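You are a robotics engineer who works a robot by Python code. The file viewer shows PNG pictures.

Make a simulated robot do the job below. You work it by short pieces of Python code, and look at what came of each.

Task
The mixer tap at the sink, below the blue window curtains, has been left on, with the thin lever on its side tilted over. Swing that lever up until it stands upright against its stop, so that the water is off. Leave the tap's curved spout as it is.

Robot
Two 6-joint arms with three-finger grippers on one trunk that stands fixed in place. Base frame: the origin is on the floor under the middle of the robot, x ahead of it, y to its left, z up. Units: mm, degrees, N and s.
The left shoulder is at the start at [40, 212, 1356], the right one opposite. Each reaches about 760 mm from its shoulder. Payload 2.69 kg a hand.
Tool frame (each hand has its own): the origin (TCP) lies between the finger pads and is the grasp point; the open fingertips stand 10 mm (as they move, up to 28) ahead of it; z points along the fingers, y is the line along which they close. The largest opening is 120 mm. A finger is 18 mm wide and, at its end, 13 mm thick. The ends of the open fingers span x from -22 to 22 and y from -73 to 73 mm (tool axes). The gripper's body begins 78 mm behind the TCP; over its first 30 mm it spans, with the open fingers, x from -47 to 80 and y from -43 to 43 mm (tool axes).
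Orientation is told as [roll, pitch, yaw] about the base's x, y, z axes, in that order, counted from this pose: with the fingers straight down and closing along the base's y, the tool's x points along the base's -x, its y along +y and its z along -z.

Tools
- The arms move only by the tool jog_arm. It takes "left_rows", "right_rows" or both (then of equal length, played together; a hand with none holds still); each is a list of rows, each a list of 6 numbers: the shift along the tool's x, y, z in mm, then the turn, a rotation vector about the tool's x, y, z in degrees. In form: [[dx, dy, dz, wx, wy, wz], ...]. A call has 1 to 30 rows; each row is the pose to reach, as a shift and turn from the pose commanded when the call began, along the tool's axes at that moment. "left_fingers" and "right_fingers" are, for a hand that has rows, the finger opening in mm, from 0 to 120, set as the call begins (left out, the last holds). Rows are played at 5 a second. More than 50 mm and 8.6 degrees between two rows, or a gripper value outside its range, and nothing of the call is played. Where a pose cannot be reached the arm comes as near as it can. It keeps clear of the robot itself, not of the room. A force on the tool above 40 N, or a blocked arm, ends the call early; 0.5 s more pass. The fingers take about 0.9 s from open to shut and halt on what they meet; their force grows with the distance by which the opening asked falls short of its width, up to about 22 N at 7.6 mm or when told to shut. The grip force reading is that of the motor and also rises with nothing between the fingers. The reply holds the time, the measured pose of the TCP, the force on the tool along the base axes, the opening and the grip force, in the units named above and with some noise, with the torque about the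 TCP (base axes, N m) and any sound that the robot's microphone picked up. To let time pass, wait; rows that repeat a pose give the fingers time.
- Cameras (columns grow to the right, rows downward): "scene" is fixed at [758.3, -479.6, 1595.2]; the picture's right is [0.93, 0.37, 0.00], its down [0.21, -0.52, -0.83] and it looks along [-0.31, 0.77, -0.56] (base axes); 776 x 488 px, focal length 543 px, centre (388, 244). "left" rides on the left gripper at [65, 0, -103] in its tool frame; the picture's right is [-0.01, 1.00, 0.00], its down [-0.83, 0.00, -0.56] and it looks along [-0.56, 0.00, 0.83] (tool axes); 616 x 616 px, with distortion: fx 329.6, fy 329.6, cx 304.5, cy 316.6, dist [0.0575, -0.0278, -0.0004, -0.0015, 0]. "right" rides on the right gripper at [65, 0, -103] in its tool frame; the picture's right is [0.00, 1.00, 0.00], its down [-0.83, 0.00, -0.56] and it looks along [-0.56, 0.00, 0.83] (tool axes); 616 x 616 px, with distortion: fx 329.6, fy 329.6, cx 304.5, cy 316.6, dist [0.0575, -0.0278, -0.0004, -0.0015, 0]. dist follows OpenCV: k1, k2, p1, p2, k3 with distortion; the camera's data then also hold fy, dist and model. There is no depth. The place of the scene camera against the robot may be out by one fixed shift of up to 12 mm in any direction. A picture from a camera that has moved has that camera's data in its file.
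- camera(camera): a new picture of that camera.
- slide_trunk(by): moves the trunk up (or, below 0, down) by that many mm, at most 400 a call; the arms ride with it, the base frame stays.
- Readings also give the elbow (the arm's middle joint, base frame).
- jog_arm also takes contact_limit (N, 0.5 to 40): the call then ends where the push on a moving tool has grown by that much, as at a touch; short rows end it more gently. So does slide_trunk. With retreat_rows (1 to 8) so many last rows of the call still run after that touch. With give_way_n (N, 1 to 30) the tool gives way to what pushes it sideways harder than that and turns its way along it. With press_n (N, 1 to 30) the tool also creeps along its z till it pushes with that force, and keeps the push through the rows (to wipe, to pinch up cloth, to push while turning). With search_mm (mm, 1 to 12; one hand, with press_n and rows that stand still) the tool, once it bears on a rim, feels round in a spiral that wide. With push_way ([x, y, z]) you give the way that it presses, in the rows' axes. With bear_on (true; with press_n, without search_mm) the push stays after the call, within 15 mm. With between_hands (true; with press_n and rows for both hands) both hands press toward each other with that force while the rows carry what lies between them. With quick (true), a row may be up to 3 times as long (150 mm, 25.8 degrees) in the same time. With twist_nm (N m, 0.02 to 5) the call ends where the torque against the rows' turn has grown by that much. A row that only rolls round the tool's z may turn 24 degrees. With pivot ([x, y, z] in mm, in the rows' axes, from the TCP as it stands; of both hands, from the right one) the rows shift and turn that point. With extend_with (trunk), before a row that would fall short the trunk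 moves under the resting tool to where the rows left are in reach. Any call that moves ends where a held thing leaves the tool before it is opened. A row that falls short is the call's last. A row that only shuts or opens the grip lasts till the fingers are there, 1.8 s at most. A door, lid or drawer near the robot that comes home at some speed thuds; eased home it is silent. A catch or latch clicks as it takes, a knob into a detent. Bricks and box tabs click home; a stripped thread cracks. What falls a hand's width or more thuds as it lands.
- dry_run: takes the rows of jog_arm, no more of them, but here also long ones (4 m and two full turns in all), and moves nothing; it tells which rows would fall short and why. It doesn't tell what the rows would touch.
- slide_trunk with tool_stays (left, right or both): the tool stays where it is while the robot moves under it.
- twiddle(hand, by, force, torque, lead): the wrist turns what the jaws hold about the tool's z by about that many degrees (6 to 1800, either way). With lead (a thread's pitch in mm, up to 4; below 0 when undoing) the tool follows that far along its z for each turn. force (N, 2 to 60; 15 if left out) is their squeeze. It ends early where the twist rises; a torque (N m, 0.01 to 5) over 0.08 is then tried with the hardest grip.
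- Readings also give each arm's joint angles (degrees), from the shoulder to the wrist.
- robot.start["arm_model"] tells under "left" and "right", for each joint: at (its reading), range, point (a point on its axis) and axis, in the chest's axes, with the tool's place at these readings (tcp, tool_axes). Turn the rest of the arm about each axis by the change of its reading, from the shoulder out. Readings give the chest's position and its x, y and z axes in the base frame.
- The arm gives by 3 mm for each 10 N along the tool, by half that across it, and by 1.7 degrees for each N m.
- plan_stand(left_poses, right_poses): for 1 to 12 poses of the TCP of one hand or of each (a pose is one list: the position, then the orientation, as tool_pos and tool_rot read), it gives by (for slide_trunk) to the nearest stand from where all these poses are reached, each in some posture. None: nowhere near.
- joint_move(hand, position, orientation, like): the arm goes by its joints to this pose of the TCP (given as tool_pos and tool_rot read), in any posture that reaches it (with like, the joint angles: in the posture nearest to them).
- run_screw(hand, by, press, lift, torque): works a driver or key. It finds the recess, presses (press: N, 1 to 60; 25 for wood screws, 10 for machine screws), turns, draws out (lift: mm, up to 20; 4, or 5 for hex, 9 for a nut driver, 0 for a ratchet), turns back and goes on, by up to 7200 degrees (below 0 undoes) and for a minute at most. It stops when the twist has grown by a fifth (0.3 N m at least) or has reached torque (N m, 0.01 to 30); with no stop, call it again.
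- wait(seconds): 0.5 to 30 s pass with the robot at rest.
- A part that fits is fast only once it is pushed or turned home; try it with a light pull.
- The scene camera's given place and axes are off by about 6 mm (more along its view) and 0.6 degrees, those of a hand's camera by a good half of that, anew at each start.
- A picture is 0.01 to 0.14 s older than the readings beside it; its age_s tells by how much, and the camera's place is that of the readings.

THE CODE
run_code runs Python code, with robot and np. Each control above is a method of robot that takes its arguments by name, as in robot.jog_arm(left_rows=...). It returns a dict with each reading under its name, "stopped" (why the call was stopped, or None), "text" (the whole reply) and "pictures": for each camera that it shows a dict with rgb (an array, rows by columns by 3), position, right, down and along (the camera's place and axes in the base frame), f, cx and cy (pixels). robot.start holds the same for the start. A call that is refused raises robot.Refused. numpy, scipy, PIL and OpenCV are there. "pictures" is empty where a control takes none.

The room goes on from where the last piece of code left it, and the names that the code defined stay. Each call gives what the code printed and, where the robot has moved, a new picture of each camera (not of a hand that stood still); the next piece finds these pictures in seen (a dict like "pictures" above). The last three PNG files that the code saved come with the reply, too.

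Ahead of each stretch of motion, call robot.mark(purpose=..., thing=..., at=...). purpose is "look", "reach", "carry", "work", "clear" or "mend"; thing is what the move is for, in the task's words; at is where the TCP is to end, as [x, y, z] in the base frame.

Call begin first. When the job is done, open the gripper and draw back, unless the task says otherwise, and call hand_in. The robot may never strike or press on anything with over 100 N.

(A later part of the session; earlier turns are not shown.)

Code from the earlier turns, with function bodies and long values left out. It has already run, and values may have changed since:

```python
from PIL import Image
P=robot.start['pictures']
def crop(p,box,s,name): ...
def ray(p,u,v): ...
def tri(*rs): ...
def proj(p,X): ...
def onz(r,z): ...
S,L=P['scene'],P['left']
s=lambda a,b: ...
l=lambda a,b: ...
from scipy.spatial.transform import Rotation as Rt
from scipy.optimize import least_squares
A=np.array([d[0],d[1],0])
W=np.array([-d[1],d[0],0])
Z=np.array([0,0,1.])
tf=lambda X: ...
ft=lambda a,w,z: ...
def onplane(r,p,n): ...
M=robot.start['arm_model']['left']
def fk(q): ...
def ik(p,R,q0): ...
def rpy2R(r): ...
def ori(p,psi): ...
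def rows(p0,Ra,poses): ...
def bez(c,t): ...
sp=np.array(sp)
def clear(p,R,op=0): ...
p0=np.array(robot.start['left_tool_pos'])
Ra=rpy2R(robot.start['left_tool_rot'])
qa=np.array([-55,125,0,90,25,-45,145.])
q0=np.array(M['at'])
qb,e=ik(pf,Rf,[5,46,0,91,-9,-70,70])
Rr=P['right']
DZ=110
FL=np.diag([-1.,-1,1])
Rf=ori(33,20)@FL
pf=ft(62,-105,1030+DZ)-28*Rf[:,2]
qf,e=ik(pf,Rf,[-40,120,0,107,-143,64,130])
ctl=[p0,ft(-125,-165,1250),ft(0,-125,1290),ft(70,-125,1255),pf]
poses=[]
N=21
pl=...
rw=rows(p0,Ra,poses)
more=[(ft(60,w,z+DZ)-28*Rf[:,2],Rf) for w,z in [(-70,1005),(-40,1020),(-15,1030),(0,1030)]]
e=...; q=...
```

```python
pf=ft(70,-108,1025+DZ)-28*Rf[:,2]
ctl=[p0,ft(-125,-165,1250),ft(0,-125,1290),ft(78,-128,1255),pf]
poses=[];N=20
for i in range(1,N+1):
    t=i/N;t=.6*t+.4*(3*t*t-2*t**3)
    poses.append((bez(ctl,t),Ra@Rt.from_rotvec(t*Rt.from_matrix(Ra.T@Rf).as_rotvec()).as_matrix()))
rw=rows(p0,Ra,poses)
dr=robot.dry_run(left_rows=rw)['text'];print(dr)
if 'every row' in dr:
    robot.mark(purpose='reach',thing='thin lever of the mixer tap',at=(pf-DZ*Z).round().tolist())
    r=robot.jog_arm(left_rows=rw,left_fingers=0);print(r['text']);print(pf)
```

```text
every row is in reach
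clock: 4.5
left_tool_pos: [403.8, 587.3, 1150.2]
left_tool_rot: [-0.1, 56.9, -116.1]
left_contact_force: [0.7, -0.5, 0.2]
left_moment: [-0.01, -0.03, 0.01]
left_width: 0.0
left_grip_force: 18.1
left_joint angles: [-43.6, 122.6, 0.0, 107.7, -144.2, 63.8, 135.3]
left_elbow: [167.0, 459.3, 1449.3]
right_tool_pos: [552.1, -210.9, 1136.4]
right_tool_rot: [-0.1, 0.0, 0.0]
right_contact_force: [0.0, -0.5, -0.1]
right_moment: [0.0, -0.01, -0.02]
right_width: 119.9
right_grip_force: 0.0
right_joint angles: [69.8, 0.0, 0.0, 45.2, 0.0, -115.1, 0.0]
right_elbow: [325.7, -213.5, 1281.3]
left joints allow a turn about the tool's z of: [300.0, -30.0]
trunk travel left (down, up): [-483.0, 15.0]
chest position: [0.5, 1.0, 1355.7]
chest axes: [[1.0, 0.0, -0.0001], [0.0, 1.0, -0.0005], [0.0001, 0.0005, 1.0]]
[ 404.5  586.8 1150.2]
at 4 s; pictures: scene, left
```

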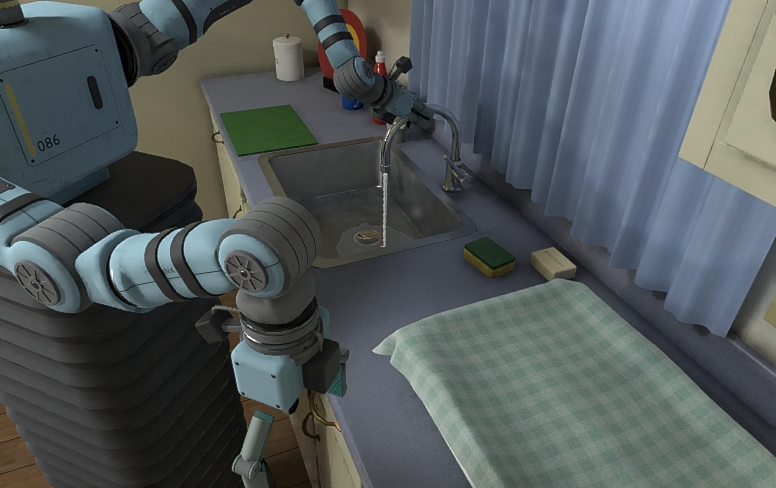

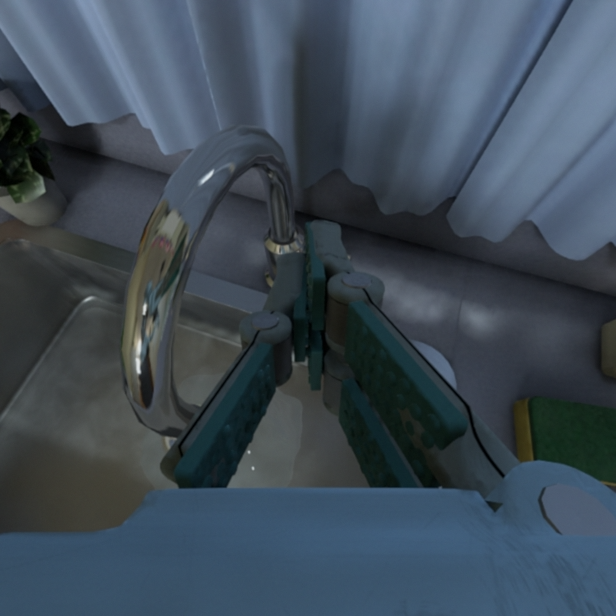

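```python
L1=seen['left'];S1=seen['scene']
from PIL import ImageDraw
def over(p,pts,box,sc,name):
    im=Image.fromarray(p['rgb']).crop(box); im=im.resize((im.width*sc,im.height*sc),Image.BICUBIC);d=ImageDraw.Draw(im)
    if len(pts):
      for u,v in proj(p,np.array(pts,float)):
        x,y=(u+.5-box[0])*sc,(v+.5-box[1])*sc;d.ellipse([x-2,y-2,x+2,y+2],fill='red')
    im.save(name)
over(L1,list(sp)+[[443,642,1047],[478,687,981]],(100,100,420,480),3,'a.png')
x,e=tri(l(615,430),ray(L1,283,240));print(x,tf(x),e)
over(S1,[r['left_tool_pos'],pf+28*Rf[:,2]],(330,50,490,200),6,'b.png')
```

```text
[450.  732.3 987.2] [  5.8   4.2 987.2] [0.1, 0.1]
at 4 s; pictures: a.png, b.png
```

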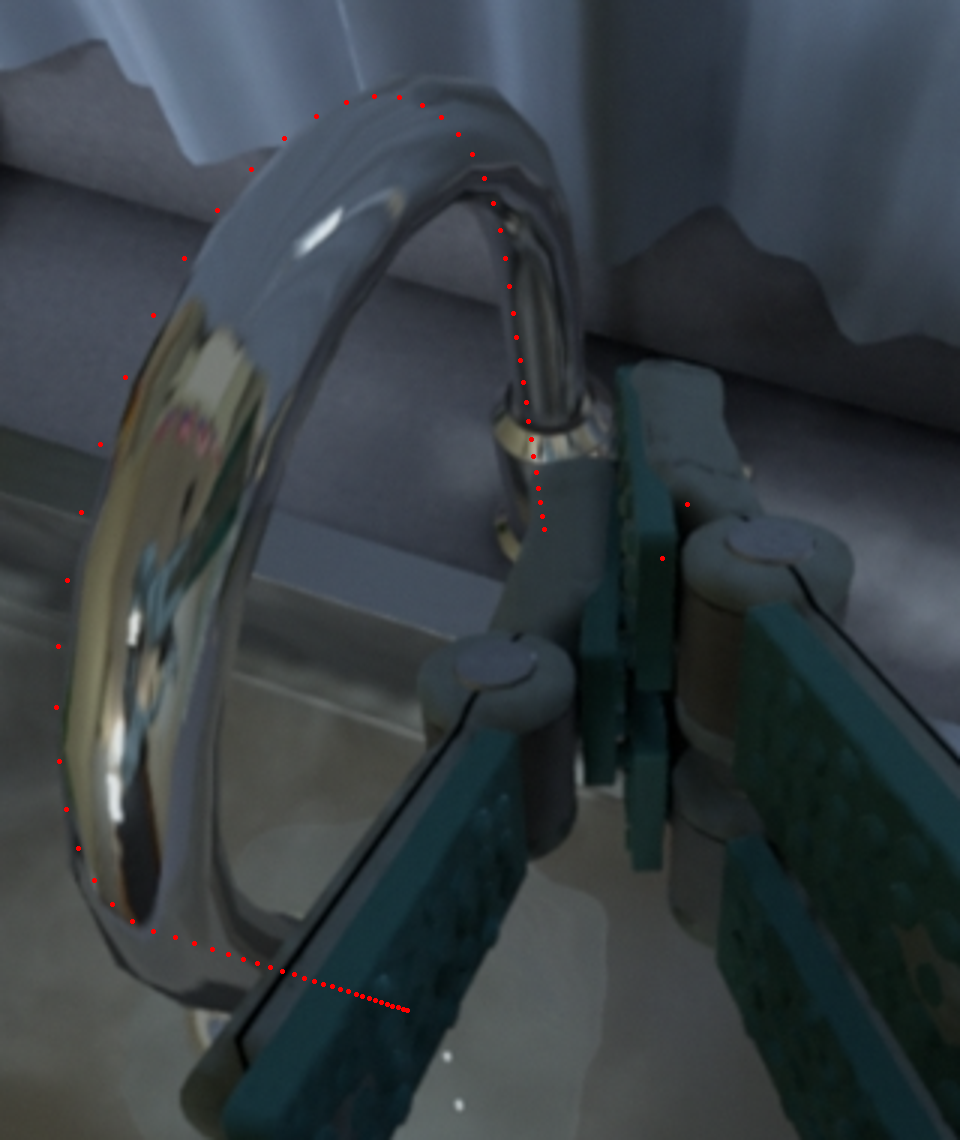

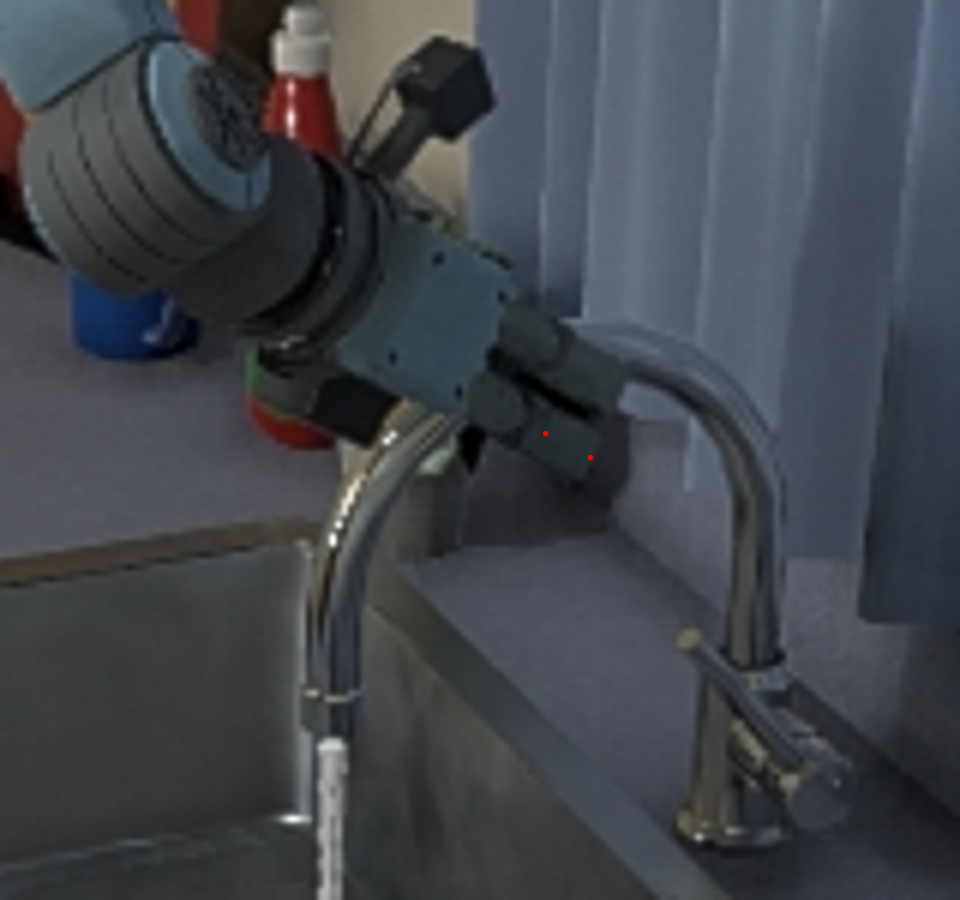

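```python
Sc=dict(S);Sc['cx']=S['cx']+2.2;Sc['cy']=S['cy']-4.2
s=lambda a,b:ray(Sc,360+a/6-.5,80+b/6-.5)
for n,rs in dict(tip=(s(510,461),l(178,610)),root=(s(618,578),l(420,465)),base=(s(550,640),l(600,205)),collar=(s(572,485),l(615,430),ray(L1,283,237)),hub=(s(642,612),l(410,470)),ring=(s(152,512),ray(L,184,316))).items():
    x,e=tri(*rs);print(n,x,tf(x),e)
sp0=sp.copy();sp=sp0+10*A+2*W-9*Z
over(L1,list(sp),(100,100,420,480),3,'a.png')
print([clear(pf-d*Z,Rf) for d in (0,30,60,90,110,120)])
```

```text
tip [ 442.9  639.2 1041.3] [  67.4  -65.9 1041.3] [0.8, 0.8]
root [478.3 684.5 974.9] [ 59.7  -8.9 974.9] [1.3, 1.3]
base [440.9 730.8 916.5] [  0.5  -3.4 916.5] [0.5, 0.5]
collar [447.4 731.8 990.8] [  4.3   1.9 990.8] [2.4, 1.1, 3.2]
hub [491.1 680.4 964.7] [ 71.6  -2.7 964.7] [0.3, 0.3]
ring [ 306.5  604.6 1010.3] [  -3.2 -187.7 1010.3] [0.7, 0.7]
[[33, 45, 89, 117, 143], [35, 31, 74, 95, 127], [45, 20, 59, 77, 111], [51, 19, 44, 63, 95], [55, 22, 35, 55, 84], [56, 23, 32, 51, 79]]
at 4 s; pictures: a.png
```

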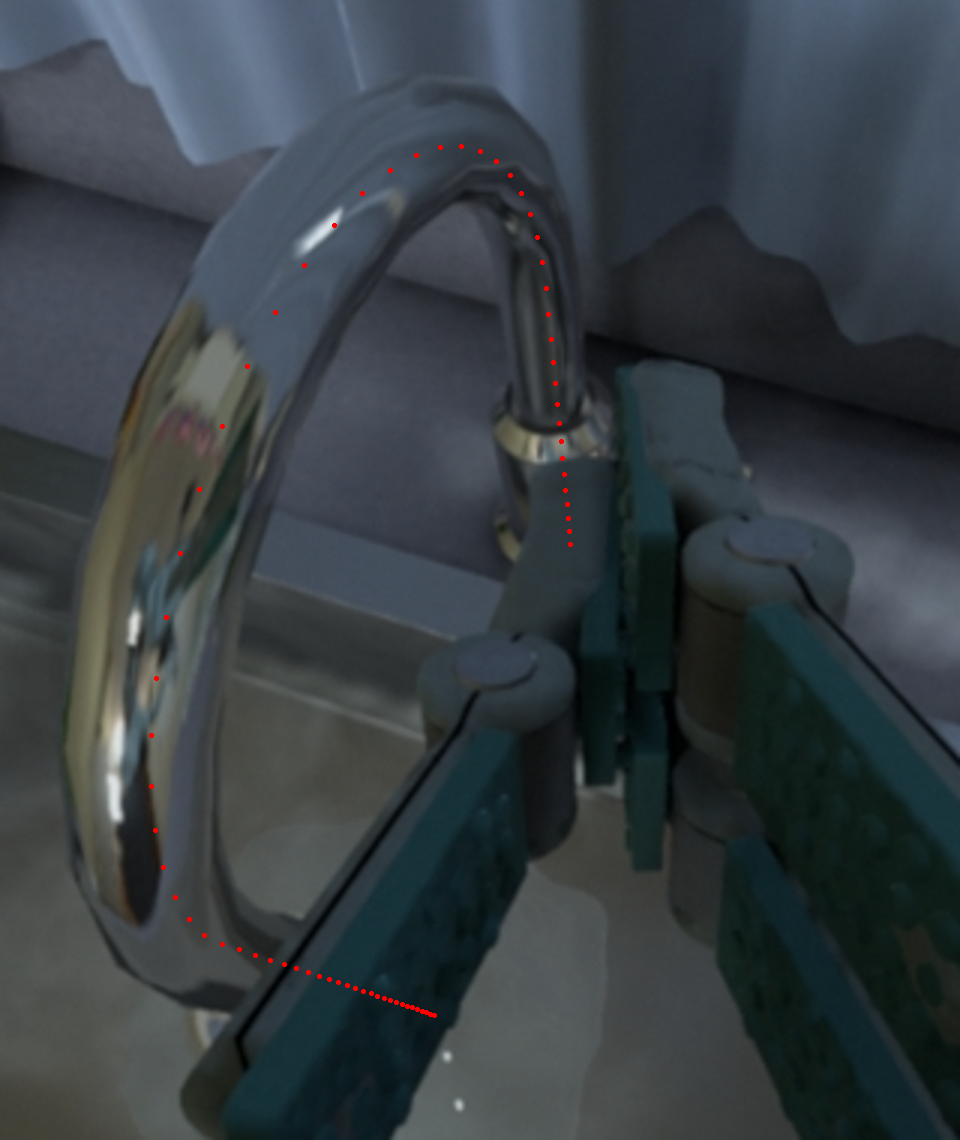

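```python
robot.mark(purpose='reach',thing='thin lever of the mixer tap',at=(pf-126*Z).round().tolist())
r=robot.slide_trunk(by=-126);print(r['text'])
```

```text
clock: 6.7
left_tool_pos: [405.1, 586.2, 1024.6]
left_tool_rot: [0.2, 57.0, -115.9]
left_contact_force: [-0.1, -0.2, -0.3]
left_moment: [-0.03, 0.0, -0.01]
left_width: 0.0
left_grip_force: 18.3
left_joint angles: [-43.5, 122.7, 0.0, 107.6, -144.0, 63.7, 135.3]
left_elbow: [169.0, 458.1, 1324.8]
right_tool_pos: [552.4, -211.8, 1011.3]
right_tool_rot: [0.0, 0.0, 0.0]
right_contact_force: [0.4, -0.5, 0.2]
right_moment: [0.0, 0.0, 0.01]
right_width: 119.9
right_grip_force: 0.1
right_joint angles: [69.9, -0.1, 0.0, 45.1, -0.1, -115.0, 0.0]
right_elbow: [327.0, -212.7, 1154.8]
trunk travel left (down, up): [-357.0, 141.0]
chest position: [-0.7, 0.5, 1230.8]
chest axes: [[1.0, 0.0, 0.0], [0.0, 1.0, -0.0002], [0.0, 0.0002, 1.0]]
at 7 s; pictures: scene, right, left
```

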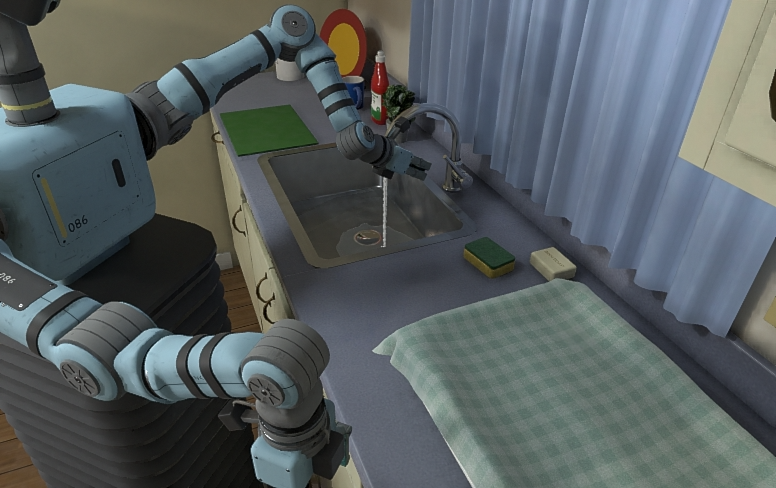

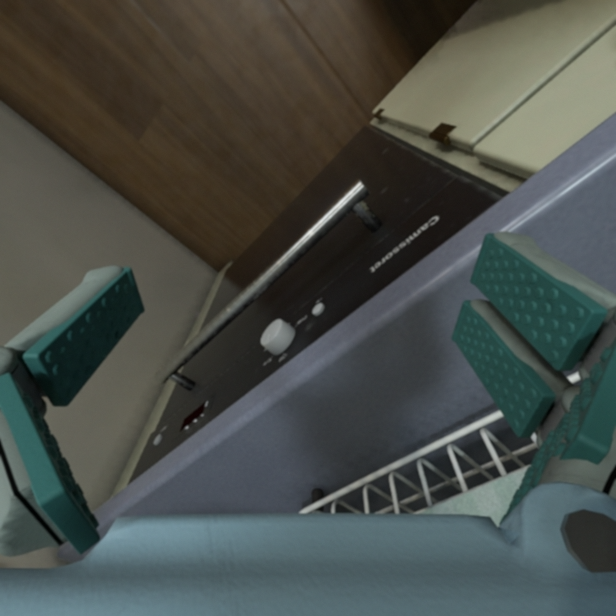

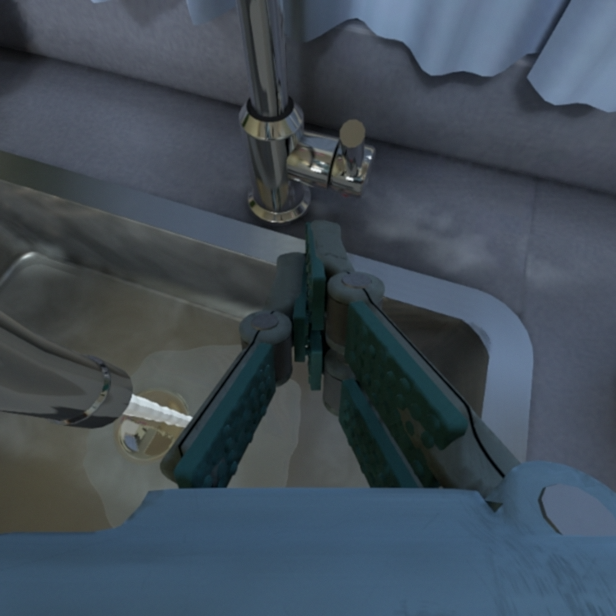

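```python
L2=seen['left'];S2=dict(seen['scene']);S2['cx']=Sc['cx'];S2['cy']=Sc['cy']
pc=np.array(r['left_tool_pos']);Rc=rpy2R(r['left_tool_rot'])
for n,rs in dict(tip=(s(510,461),l(178,610),ray(L2,352,133)),root=(s(618,578),l(420,465),ray(L2,349,166)),base=(s(550,640),l(600,205),ray(L2,279,199)),hub=(s(642,612),l(410,470),ray(L2,366,172))).items():
    x,e=tri(*rs);x2,e2=tri(*rs[1:]);print(n,x,tf(x),e,tf(x2),e2)
ftp=[pc+Rc@np.array(v) for v in [(22,0,28),(22,13,28),(9,0,28),(9,-13,28)]]
print([tf(x) for x in ftp],tf(np.array(L2['position'])))
over(L2,ftp,(230,90,400,300),5,'a.png')
over(S2,ftp,(380,110,490,210),8,'b.png')
```

```text
tip [ 446.1  637.1 1041.8] [  71.1  -65.1 1041.8] [2.3, 3.2, 4.0] [  73.2  -61.6 1038.5] [2.7, 2.7]
root [480.5 683.2 975.3] [ 62.2  -8.3 975.3] [1.7, 2.8, 3.1] [ 63.9  -5.1 971.4] [2.2, 2.2]
base [444.8 729.7 916.6] [  4.   -1.4 916.6] [3.8, 2.9, 5.8] [  5.7   4.8 910.1] [2.8, 2.8]
hub [493.1 679.7 965.8] [ 73.5  -1.7 965.8] [1.6, 2.4, 3.7] [ 74.7   1.1 963.7] [2.8, 2.8]
[array([  67. ,  -96.6, 1027.8]), array([  79.2,  -92.3, 1027.8]), array([  69.4, -103.3, 1016.9]), array([  57.1, -107.7, 1016.9])] [  96.4 -179.3 1134.4]
at 7 s; pictures: a.png, b.png
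```

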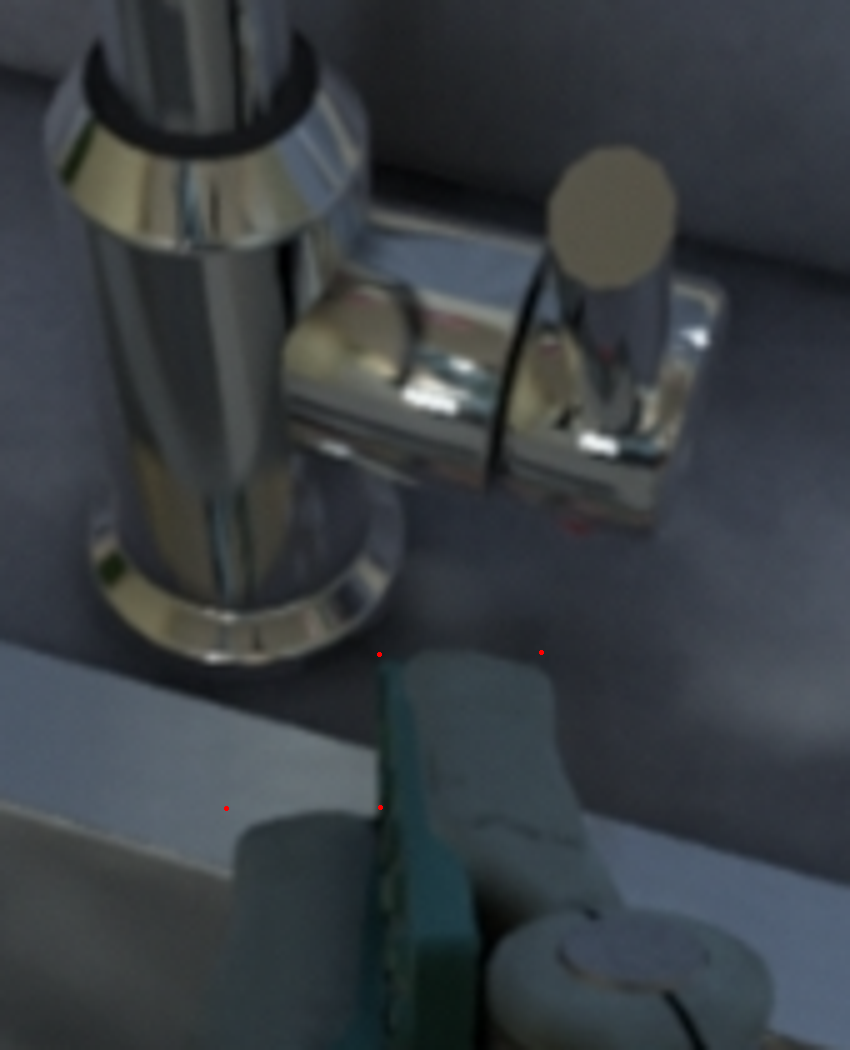

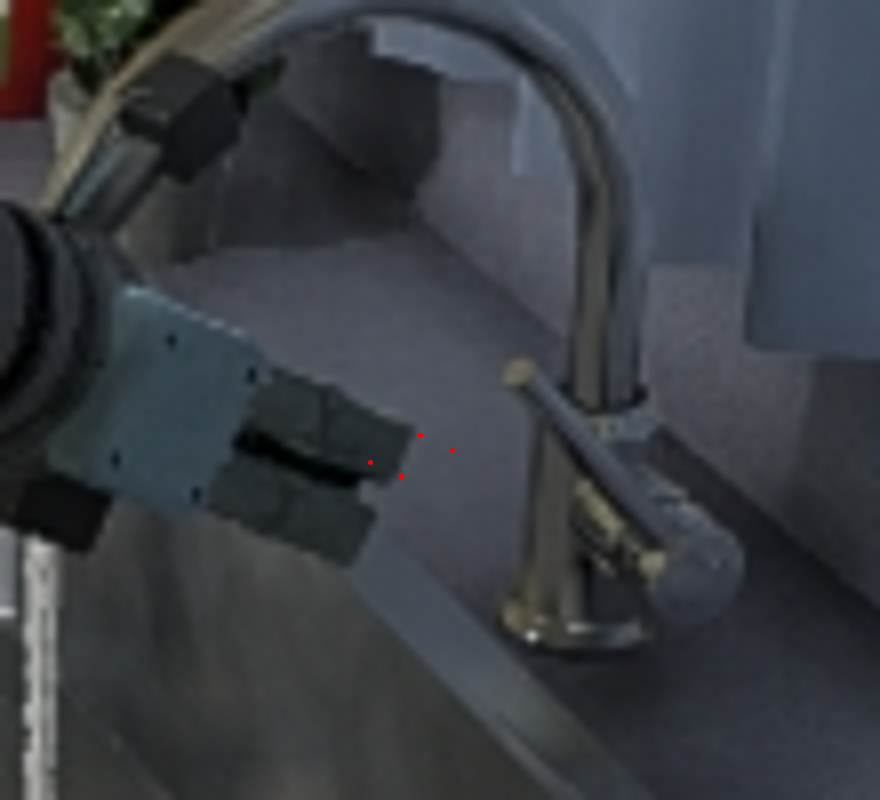

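```python
def adj(p,x,cam):
    q=dict(p);Rm=np.array([p['right'],p['down'],p['along']]).T
    R2=Rm@Rt.from_rotvec(np.radians(x[3:6])).as_matrix()
    q['position']=np.array(p['position'])+Rm@x[:3];q['right'],q['down'],q['along']=R2.T;return q
p1t=np.array([403.8,587.3,1150.2]);R1t=rpy2R([-0.1,56.9,-116.1])
su=lambda a,b:(360+a/6-.5,80+b/6-.5);lu=lambda a,b:(200+a/5-.5,320+b/5-.5);l2=lambda a,b:(230+a/5-.5,90+b/5-.5)
obs=dict(tip=[('s',S,(380+518/8-.5,110+373/8-.5),.5),('h',L,lu(178,610),.7),('h',L2,l2(612,217),1)],
 root=[('s',S,su(618,578),1.5),('h',L,lu(420,465),2),('h',L2,l2(600,385),2)],
 base=[('s',S,su(550,640),1),('h',L,lu(600,208),1),('h',L2,l2(246,535),1.5)],
 collar=[('s',S,su(574,480),1),('h',L,lu(617,440),1.5),('h',L1,(100+545/3-.5,100+405/3-.5),1.5),('h',L2,l2(200,72),1.5)],
 hub=[('s',S,su(642,612),1),('h',L,lu(403,475),2),('h',L2,l2(690,408),2)],
 ring=[('s',S,su(152,512),1),('h',L,(184,316),2),('h',L2,(84,393),6)])
names=list(obs)
def res(x):
    xs,xh=x[:6],x[6:12];o=[xs/[8,8,10,.6,.6,.6],xh/[3,3,3,.35,.35,.35]]
    X=x[12:].reshape(-1,3)
    for i,n in enumerate(names):
        for c,p,uv,sg in obs[n]: o.append((proj(adj(p,xs if c=='s' else xh,c),X[i])[0]-uv)/sg)
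    for pt,Rr_,v,uv in [(pc,Rc,(22,13,28),(431.25,163)),(pc,Rc,(-22,13,28),(423.5,180.4)),(p1t,R1t,(22,13,28),(434,112.2)),(p1t,R1t,(-22,13,28),(426.5,129.8))]:
        o.append((proj(adj(S,xs,'s'),pt+Rr_@np.array(v))[0]-uv)/1.)
    for v,uv in [((22,0,28),l2(380,660)),((22,13,28),l2(550,660)),((9,-13,28),l2(234,815))]:
        o.append((proj(adj(L2,xh,'h'),pc+Rc@np.array(v))[0]-uv)/3.)
    o.append((X[2]-X[3])[:2]/.5)
    return np.concatenate(o)
x0=np.r_[np.zeros(12),np.ravel([[446,637,1041],[480,683,975],[444,730,916],[445,731,990],[493,680,965],[306,604,1010]])]
so=least_squares(res,x0);print(so.x[:12].round(2),so.cost)
X=dict(zip(names,so.x[12:].reshape(-1,3)))
for n in names: print(n,X[n],tf(X[n]))
xs,xh=so.x[:6],so.x[6:12]
La=adj(L,xh,'h');L2a=adj(L2,xh,'h');Sa=adj(S,xs,'s')
for p,u1,u2 in [(La,(226,409),(530,176)),(L2a,(470,287),(0,151)),(L2a,(600,191),(10,50)),(Sa,(473,228),(398,144))]:
    d=onz(ray(p,*u1),912)-onz(ray(p,*u2),912);print(np.degrees(np.arctan2(d[1],d[0])))
d=X['hub']-X['base'];print('hub dir',np.degrees(np.arctan2(d[1],d[0])));d=X['base']-X['ring'];print('spout',np.degrees(np.arctan2(d[1],d[0]))-90)
```

```text
[ 3.   5.3 -5.  -0.5  0.1 -0.5 -0.9 -0.8  0.1 -0.5  0.4 -0.4] 14.428753674550478
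tip [ 452.1  640.1 1038.5] [  73.2  -58.7 1038.5]
root [487.3 686.3 969.5] [ 64.7  -1.3 969.5]
base [452.5 734.6 910.6] [  5.8   7.6 910.6]
collar [452.5 734.7 990.2] [  5.8   7.6 990.2]
hub [500.8 682.6 962.1] [ 76.8   5.8 962.1]
ring [ 315.5  601.5 1003. ] [   5.4 -183.4 1003. ]
-44.979495213995705
-44.76370611421685
-44.47744863054796
-47.90266785260402
hub dir -47.12856158598464
spout -45.81908549873312
at 7 s; pictures: none, as the robot has not moved
```

```python
Eo=np.array([22,6.5,28.])
def E(phi,rr=81):
    f=np.radians(phi);return ft(72,6-rr*np.sin(f)-5.5*np.cos(f),962+rr*np.cos(f)-5.5*np.sin(f))
tcp=lambda phi:E(phi)-Rf@Eo
pcmd=pc.copy()
pre=tcp(44)
poses=[(pcmd+(pre-pcmd)*t,Rf) for t in (.25,.5,.75,1)]+[(tcp(f),Rf) for f in np.arange(40,7,-4)]
rw=rows(pcmd,Rf,poses)
dr=robot.dry_run(left_rows=rows(pcmd,Rf,poses+[(tcp(-6),Rf)]))['text'];print(dr)
sp=sp0+6*A+3*W-5*Z
print([clear(p,Rf) for p in (pre,tcp(20),tcp(-5))])
if 'every row' in dr:
    robot.mark(purpose='work',thing='thin lever of the mixer tap',at=tcp(0).round().tolist())
    r=robot.jog_arm(left_rows=rw,contact_limit=14);print(r['text']);print(poses[-1][0])
```

```text
every row is in reach
[[68, 40, 36, 47, 48], [48, 47, 36, 48, 45], [36, 49, 36, 50, 41]]
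clock: 10.8
left_tool_pos: [463.2, 642.9, 1037.8]
left_tool_rot: [0.1, 56.7, -115.7]
left_contact_force: [-4.3, -3.5, -2.5]
left_moment: [-0.02, 0.03, 0.03]
left_width: 0.0
left_grip_force: 18.3
left_joint angles: [-53.8, 131.4, 0.0, 81.8, -130.5, 43.1, 126.9]
left_elbow: [213.3, 432.6, 1324.3]
right_tool_pos: [551.6, -212.9, 1010.7]
right_tool_rot: [0.0, -0.1, 0.0]
right_contact_force: [0.5, -0.1, 0.1]
right_moment: [0.01, -0.01, 0.01]
right_width: 119.9
right_grip_force: 0.1
right_joint angles: [69.6, 0.0, 0.0, 45.5, -0.1, -115.2, 0.0]
right_elbow: [323.9, -213.8, 1152.8]
left joints allow a turn about the tool's z of: [300.0, -40.0]
trunk travel left (down, up): [-357.0, 141.0]
chest position: [-1.1, -0.7, 1229.8]
chest axes: [[1.0, 0.0, 0.0005], [0.0, 1.0, 0.0006], [-0.0005, -0.0006, 1.0]]
[ 464.4  645.4 1038.2]
at 11 s; pictures: scene, left
```

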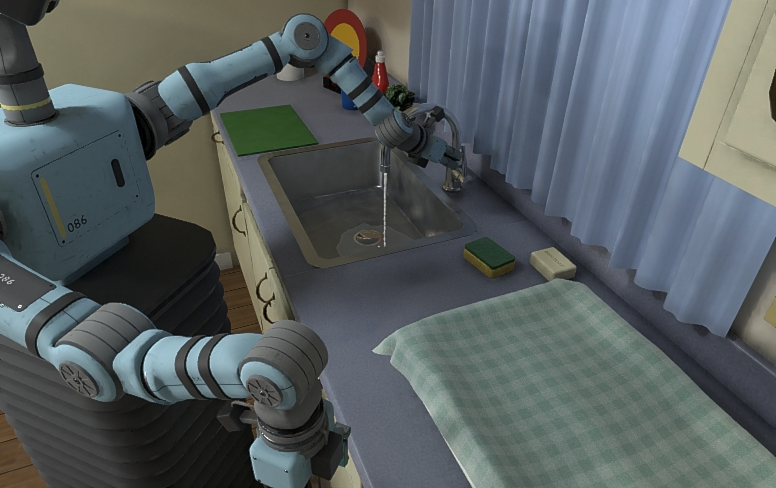

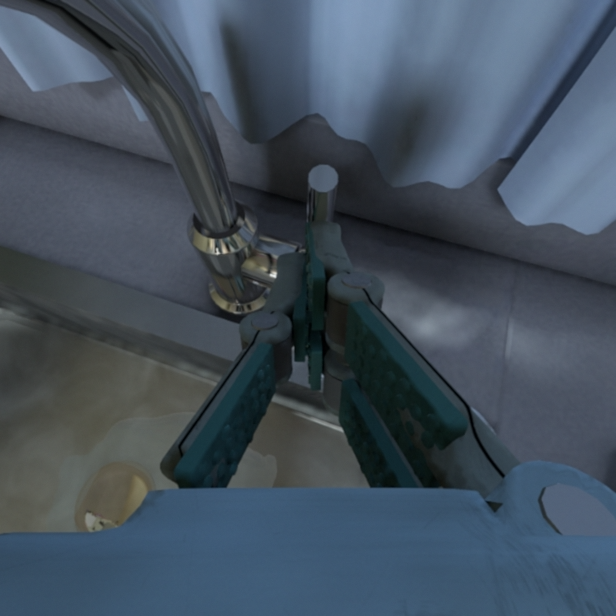

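```python
pcmd=poses[-1][0]
poses=[(tcp(f),Rf) for f in np.arange(6.8,-9,-1.2)]
r=robot.jog_arm(left_rows=rows(pcmd,Rf,poses),contact_limit=8);print(r['stopped']);print(r['text'])
pn=np.array(r['left_tool_pos']);Rn=rpy2R(r['left_tool_rot']);print(tf(pn+Rn@Eo))
```

```text
stopped in row 14 (left hand): the force on the tool changed by as much as was asked; the commanded pose now lies on the row's line, as far along as the tool got
clock: 17.6
left_tool_pos: [475.0, 655.6, 1040.5]
left_tool_rot: [0.1, 57.0, -116.1]
left_contact_force: [-3.3, -4.3, -0.2]
left_moment: [0.01, 0.0, 0.06]
left_width: 0.0
left_grip_force: 17.8
left_joint angles: [-57.1, 133.1, 0.0, 75.4, -126.5, 39.0, 124.0]
left_elbow: [221.9, 427.0, 1314.1]
right_tool_pos: [552.4, -213.8, 1009.5]
right_tool_rot: [0.0, -0.1, 0.0]
right_contact_force: [-0.4, 0.0, 0.5]
right_moment: [0.06, 0.03, -0.02]
right_width: 119.9
right_grip_force: 0.0
right_joint angles: [69.6, 0.0, 0.0, 45.5, 0.0, -115.2, 0.0]
right_elbow: [323.9, -213.8, 1152.8]
left joints allow a turn about the tool's z of: [290.0, -50.0]
trunk travel left (down, up): [-357.0, 140.0]
chest position: [-2.1, -2.2, 1230.8]
chest axes: [[1.0, -0.0001, 0.0005], [0.0001, 1.0, 0.0014], [-0.0005, -0.0014, 1.0]]
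stopped in row 14 (left hand): the force on the tool changed by as much as was asked; the commanded pose now lies on the row's line, as far along as the tool got
[  72.4    4.1 1043.7]
at 18 s; pictures: scene, left
```

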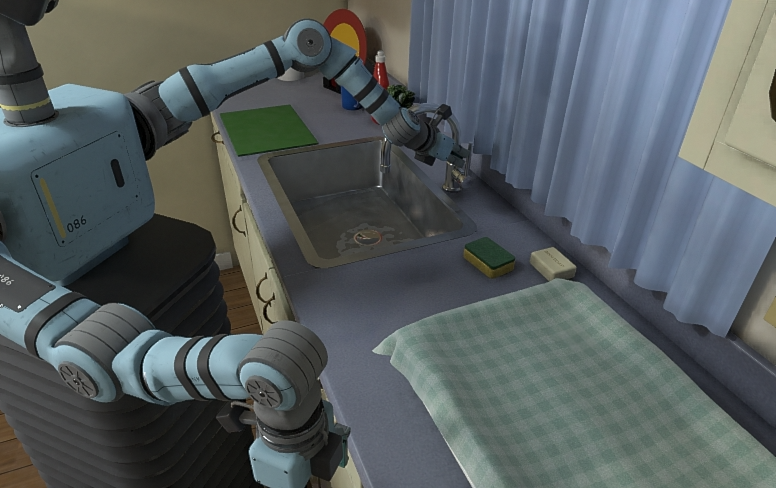

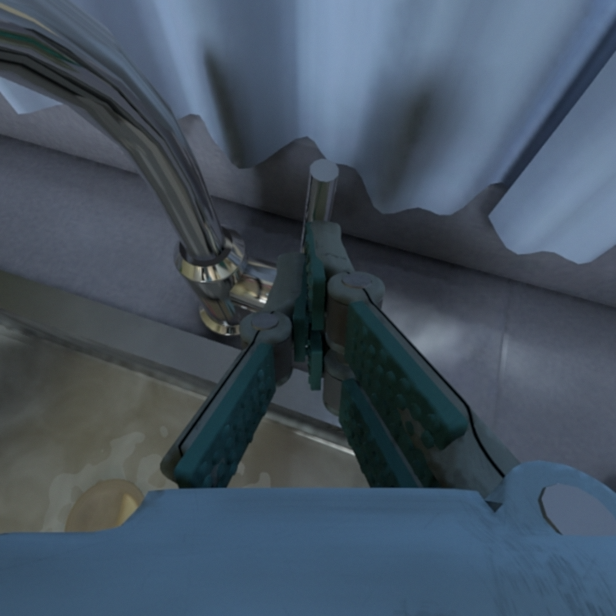

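```python
L3=adj(seen['left'],xh,'h');S3=adj(seen['scene'],xs,'s')
tipat=lambda f:ft(73.2,6-100.3*np.sin(np.radians(f)),962+100.3*np.cos(np.radians(f)))
print(proj(L3,np.array([tipat(f) for f in (4,2,0,-2,-4)])))
over(S3,[tipat(0)],(430,120,500,200),11,'a.png')
```

```text
[[318.1 194.8]
 [321.4 186.8]
 [324.7 179.2]
 [327.8 172. ]
 [330.9 165.2]]
at 18 s; pictures: a.png
```

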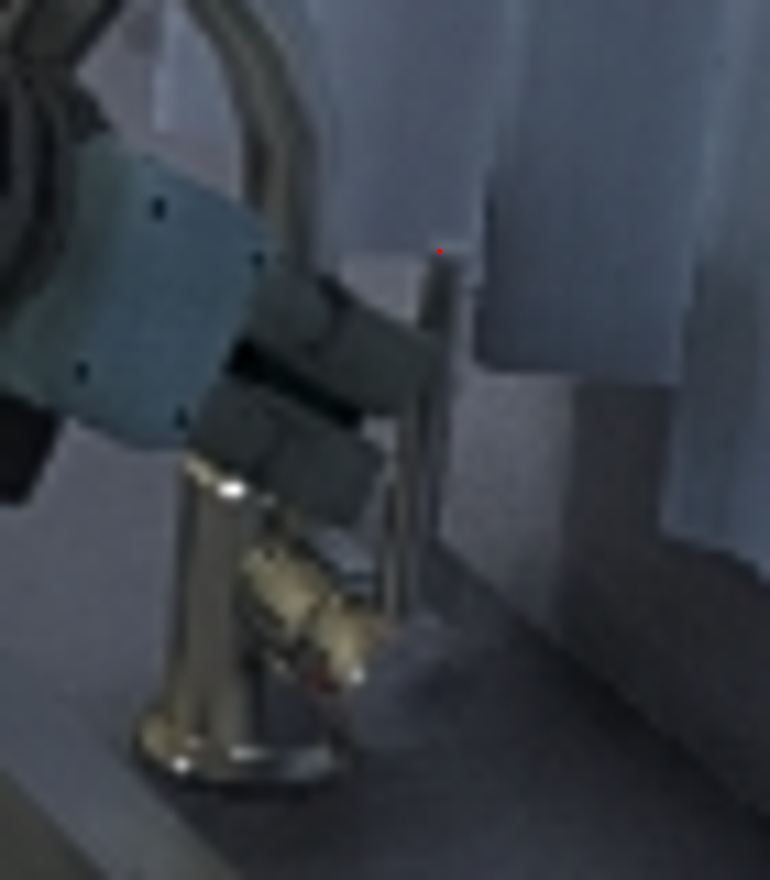

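```python
t0=tf(pn);print(t0)
mid=ft(112,-75,1062);end=ft(160,-150,1125)
ps1=[(bez([pn,ft(t0[0]+5,-55,1046),mid],t),Rf) for t in (.15,.4,.7,1)]
ps2=[(mid+(end-mid)*t,Rf) for t in (.22,.46,.7,.88,1)]
print([min(clear(p,Rf)) for p,_ in ps1],[min(clear(p,Rf,120)) for p,_ in [(mid,0)]+ps2])
dr=robot.dry_run(left_rows=rows(pn,Rf,ps1+ps2))['text'];print(dr)
if 'every row' in dr:
    robot.mark(purpose='clear',thing='thin lever of the mixer tap',at=end.round().tolist())
    r=robot.jog_arm(left_rows=rows(pn,Rf,ps1));print(r['stopped'],tf(np.array(r['left_tool_pos'])))
    if not r['stopped']:
        r=robot.jog_arm(left_rows=rows(mid,Rf,ps2),left_fingers=120);print(r['text'])
```

```text
[  78.1  -31.5 1040.5]
[37, 41, 50, 65] [33, 37, 45, 53, 57, 61]
every row is in reach
None [ 110.8  -73.  1062. ]
clock: 20.2
left_tool_pos: [448.2, 514.7, 1124.0]
left_tool_rot: [0.0, 57.1, -115.7]
left_contact_force: [0.4, -0.4, 0.6]
left_moment: [-0.04, 0.02, -0.01]
left_width: 120.0
left_grip_force: 0.1
left_joint angles: [-34.6, 145.1, 0.0, 109.5, -119.3, 60.3, 132.4]
left_elbow: [201.6, 379.5, 1409.5]
right_tool_pos: [551.8, -212.4, 1009.2]
right_tool_rot: [0.0, 0.0, 0.0]
right_contact_force: [-0.2, -0.5, 0.1]
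right_moment: [-0.01, 0.0, 0.04]
right_width: 119.9
right_grip_force: 0.0
right_joint angles: [69.6, -0.1, 0.0, 45.5, -0.1, -115.2, 0.0]
right_elbow: [323.9, -213.8, 1152.8]
left joints allow a turn about the tool's z of: [300.0, -40.0]
trunk travel left (down, up): [-357.0, 140.0]
chest position: [0.5, -1.3, 1230.9]
chest axes: [[1.0, 0.0, -0.0003], [0.0, 1.0, 0.0002], [0.0003, -0.0002, 1.0]]
at 20 s; pictures: scene, left
```

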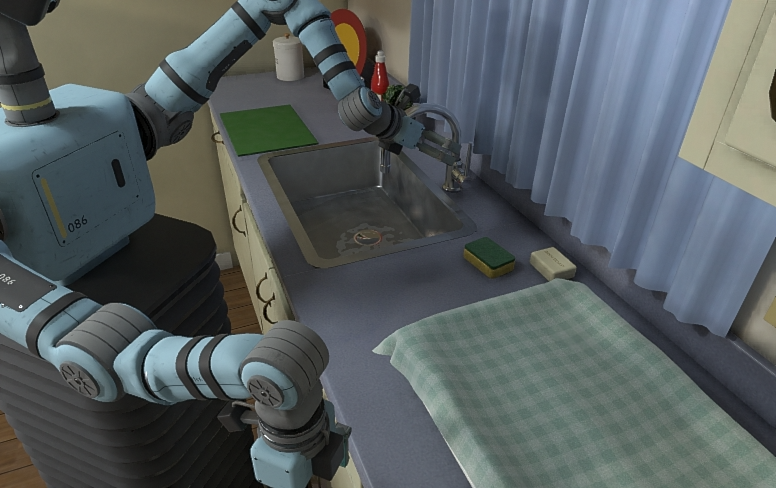

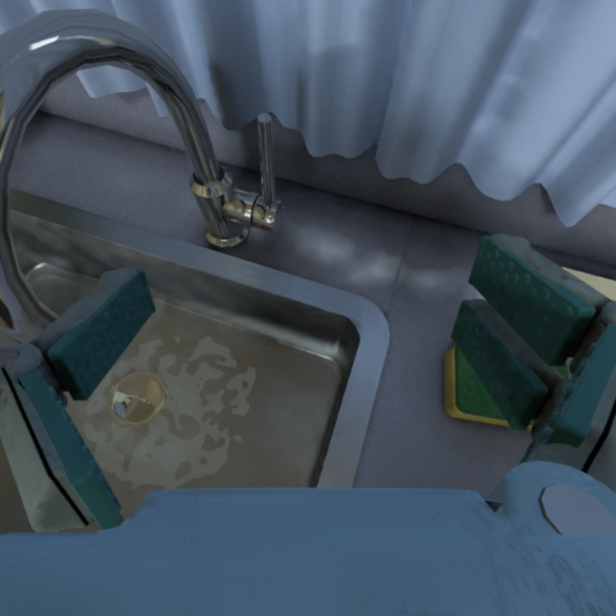

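```python
L4=adj(seen['left'],xh,'h');S4=adj(robot.camera(camera='scene')['pictures']['scene'],xs,'s')
print(proj(L4,np.array([tipat(f) for f in (4,2,0,-2,-4)])))
box=(365,95,490,255)
im=np.hstack([p['rgb'][box[1]:box[3],box[0]:box[2]] for p in (S,S4)])
Image.fromarray(im).resize((im.shape[1]*5,im.shape[0]*5),Image.BICUBIC).save('a.png')
over(L4,[tipat(0),ft(64,6,962),X['base']],(180,95,310,260),6,'b.png')
```

```text
[[260.8 127.6]
 [262.6 124.1]
 [264.5 120.8]
 [266.3 117.7]
 [268.2 114.7]]
at 20 s; pictures: a.png, b.png
```

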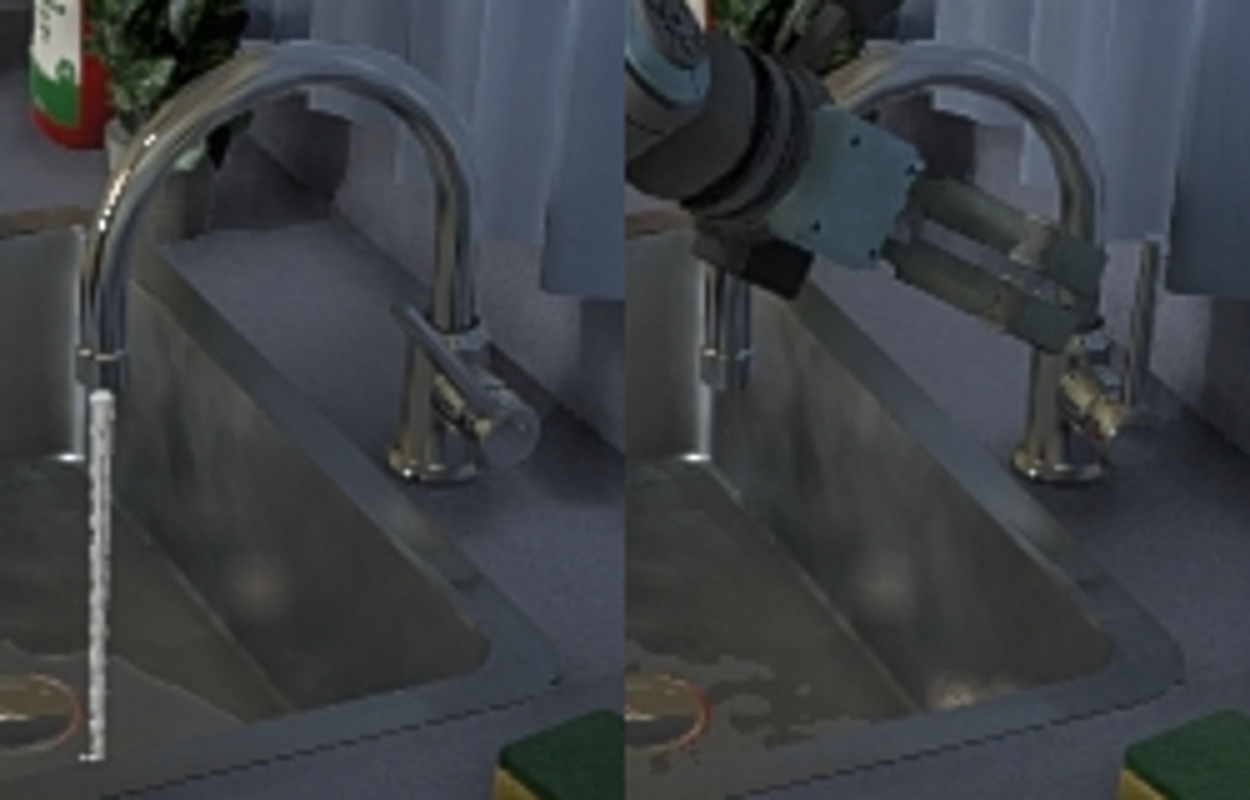

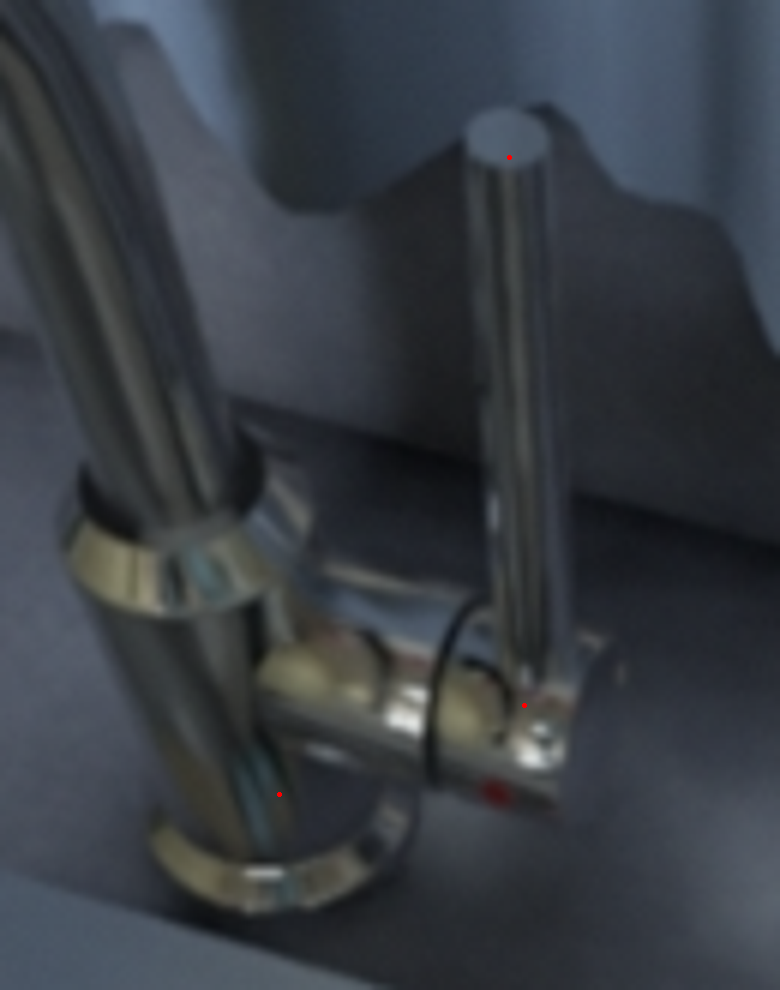

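Request:
hand_in()

```text
Handed in.
```

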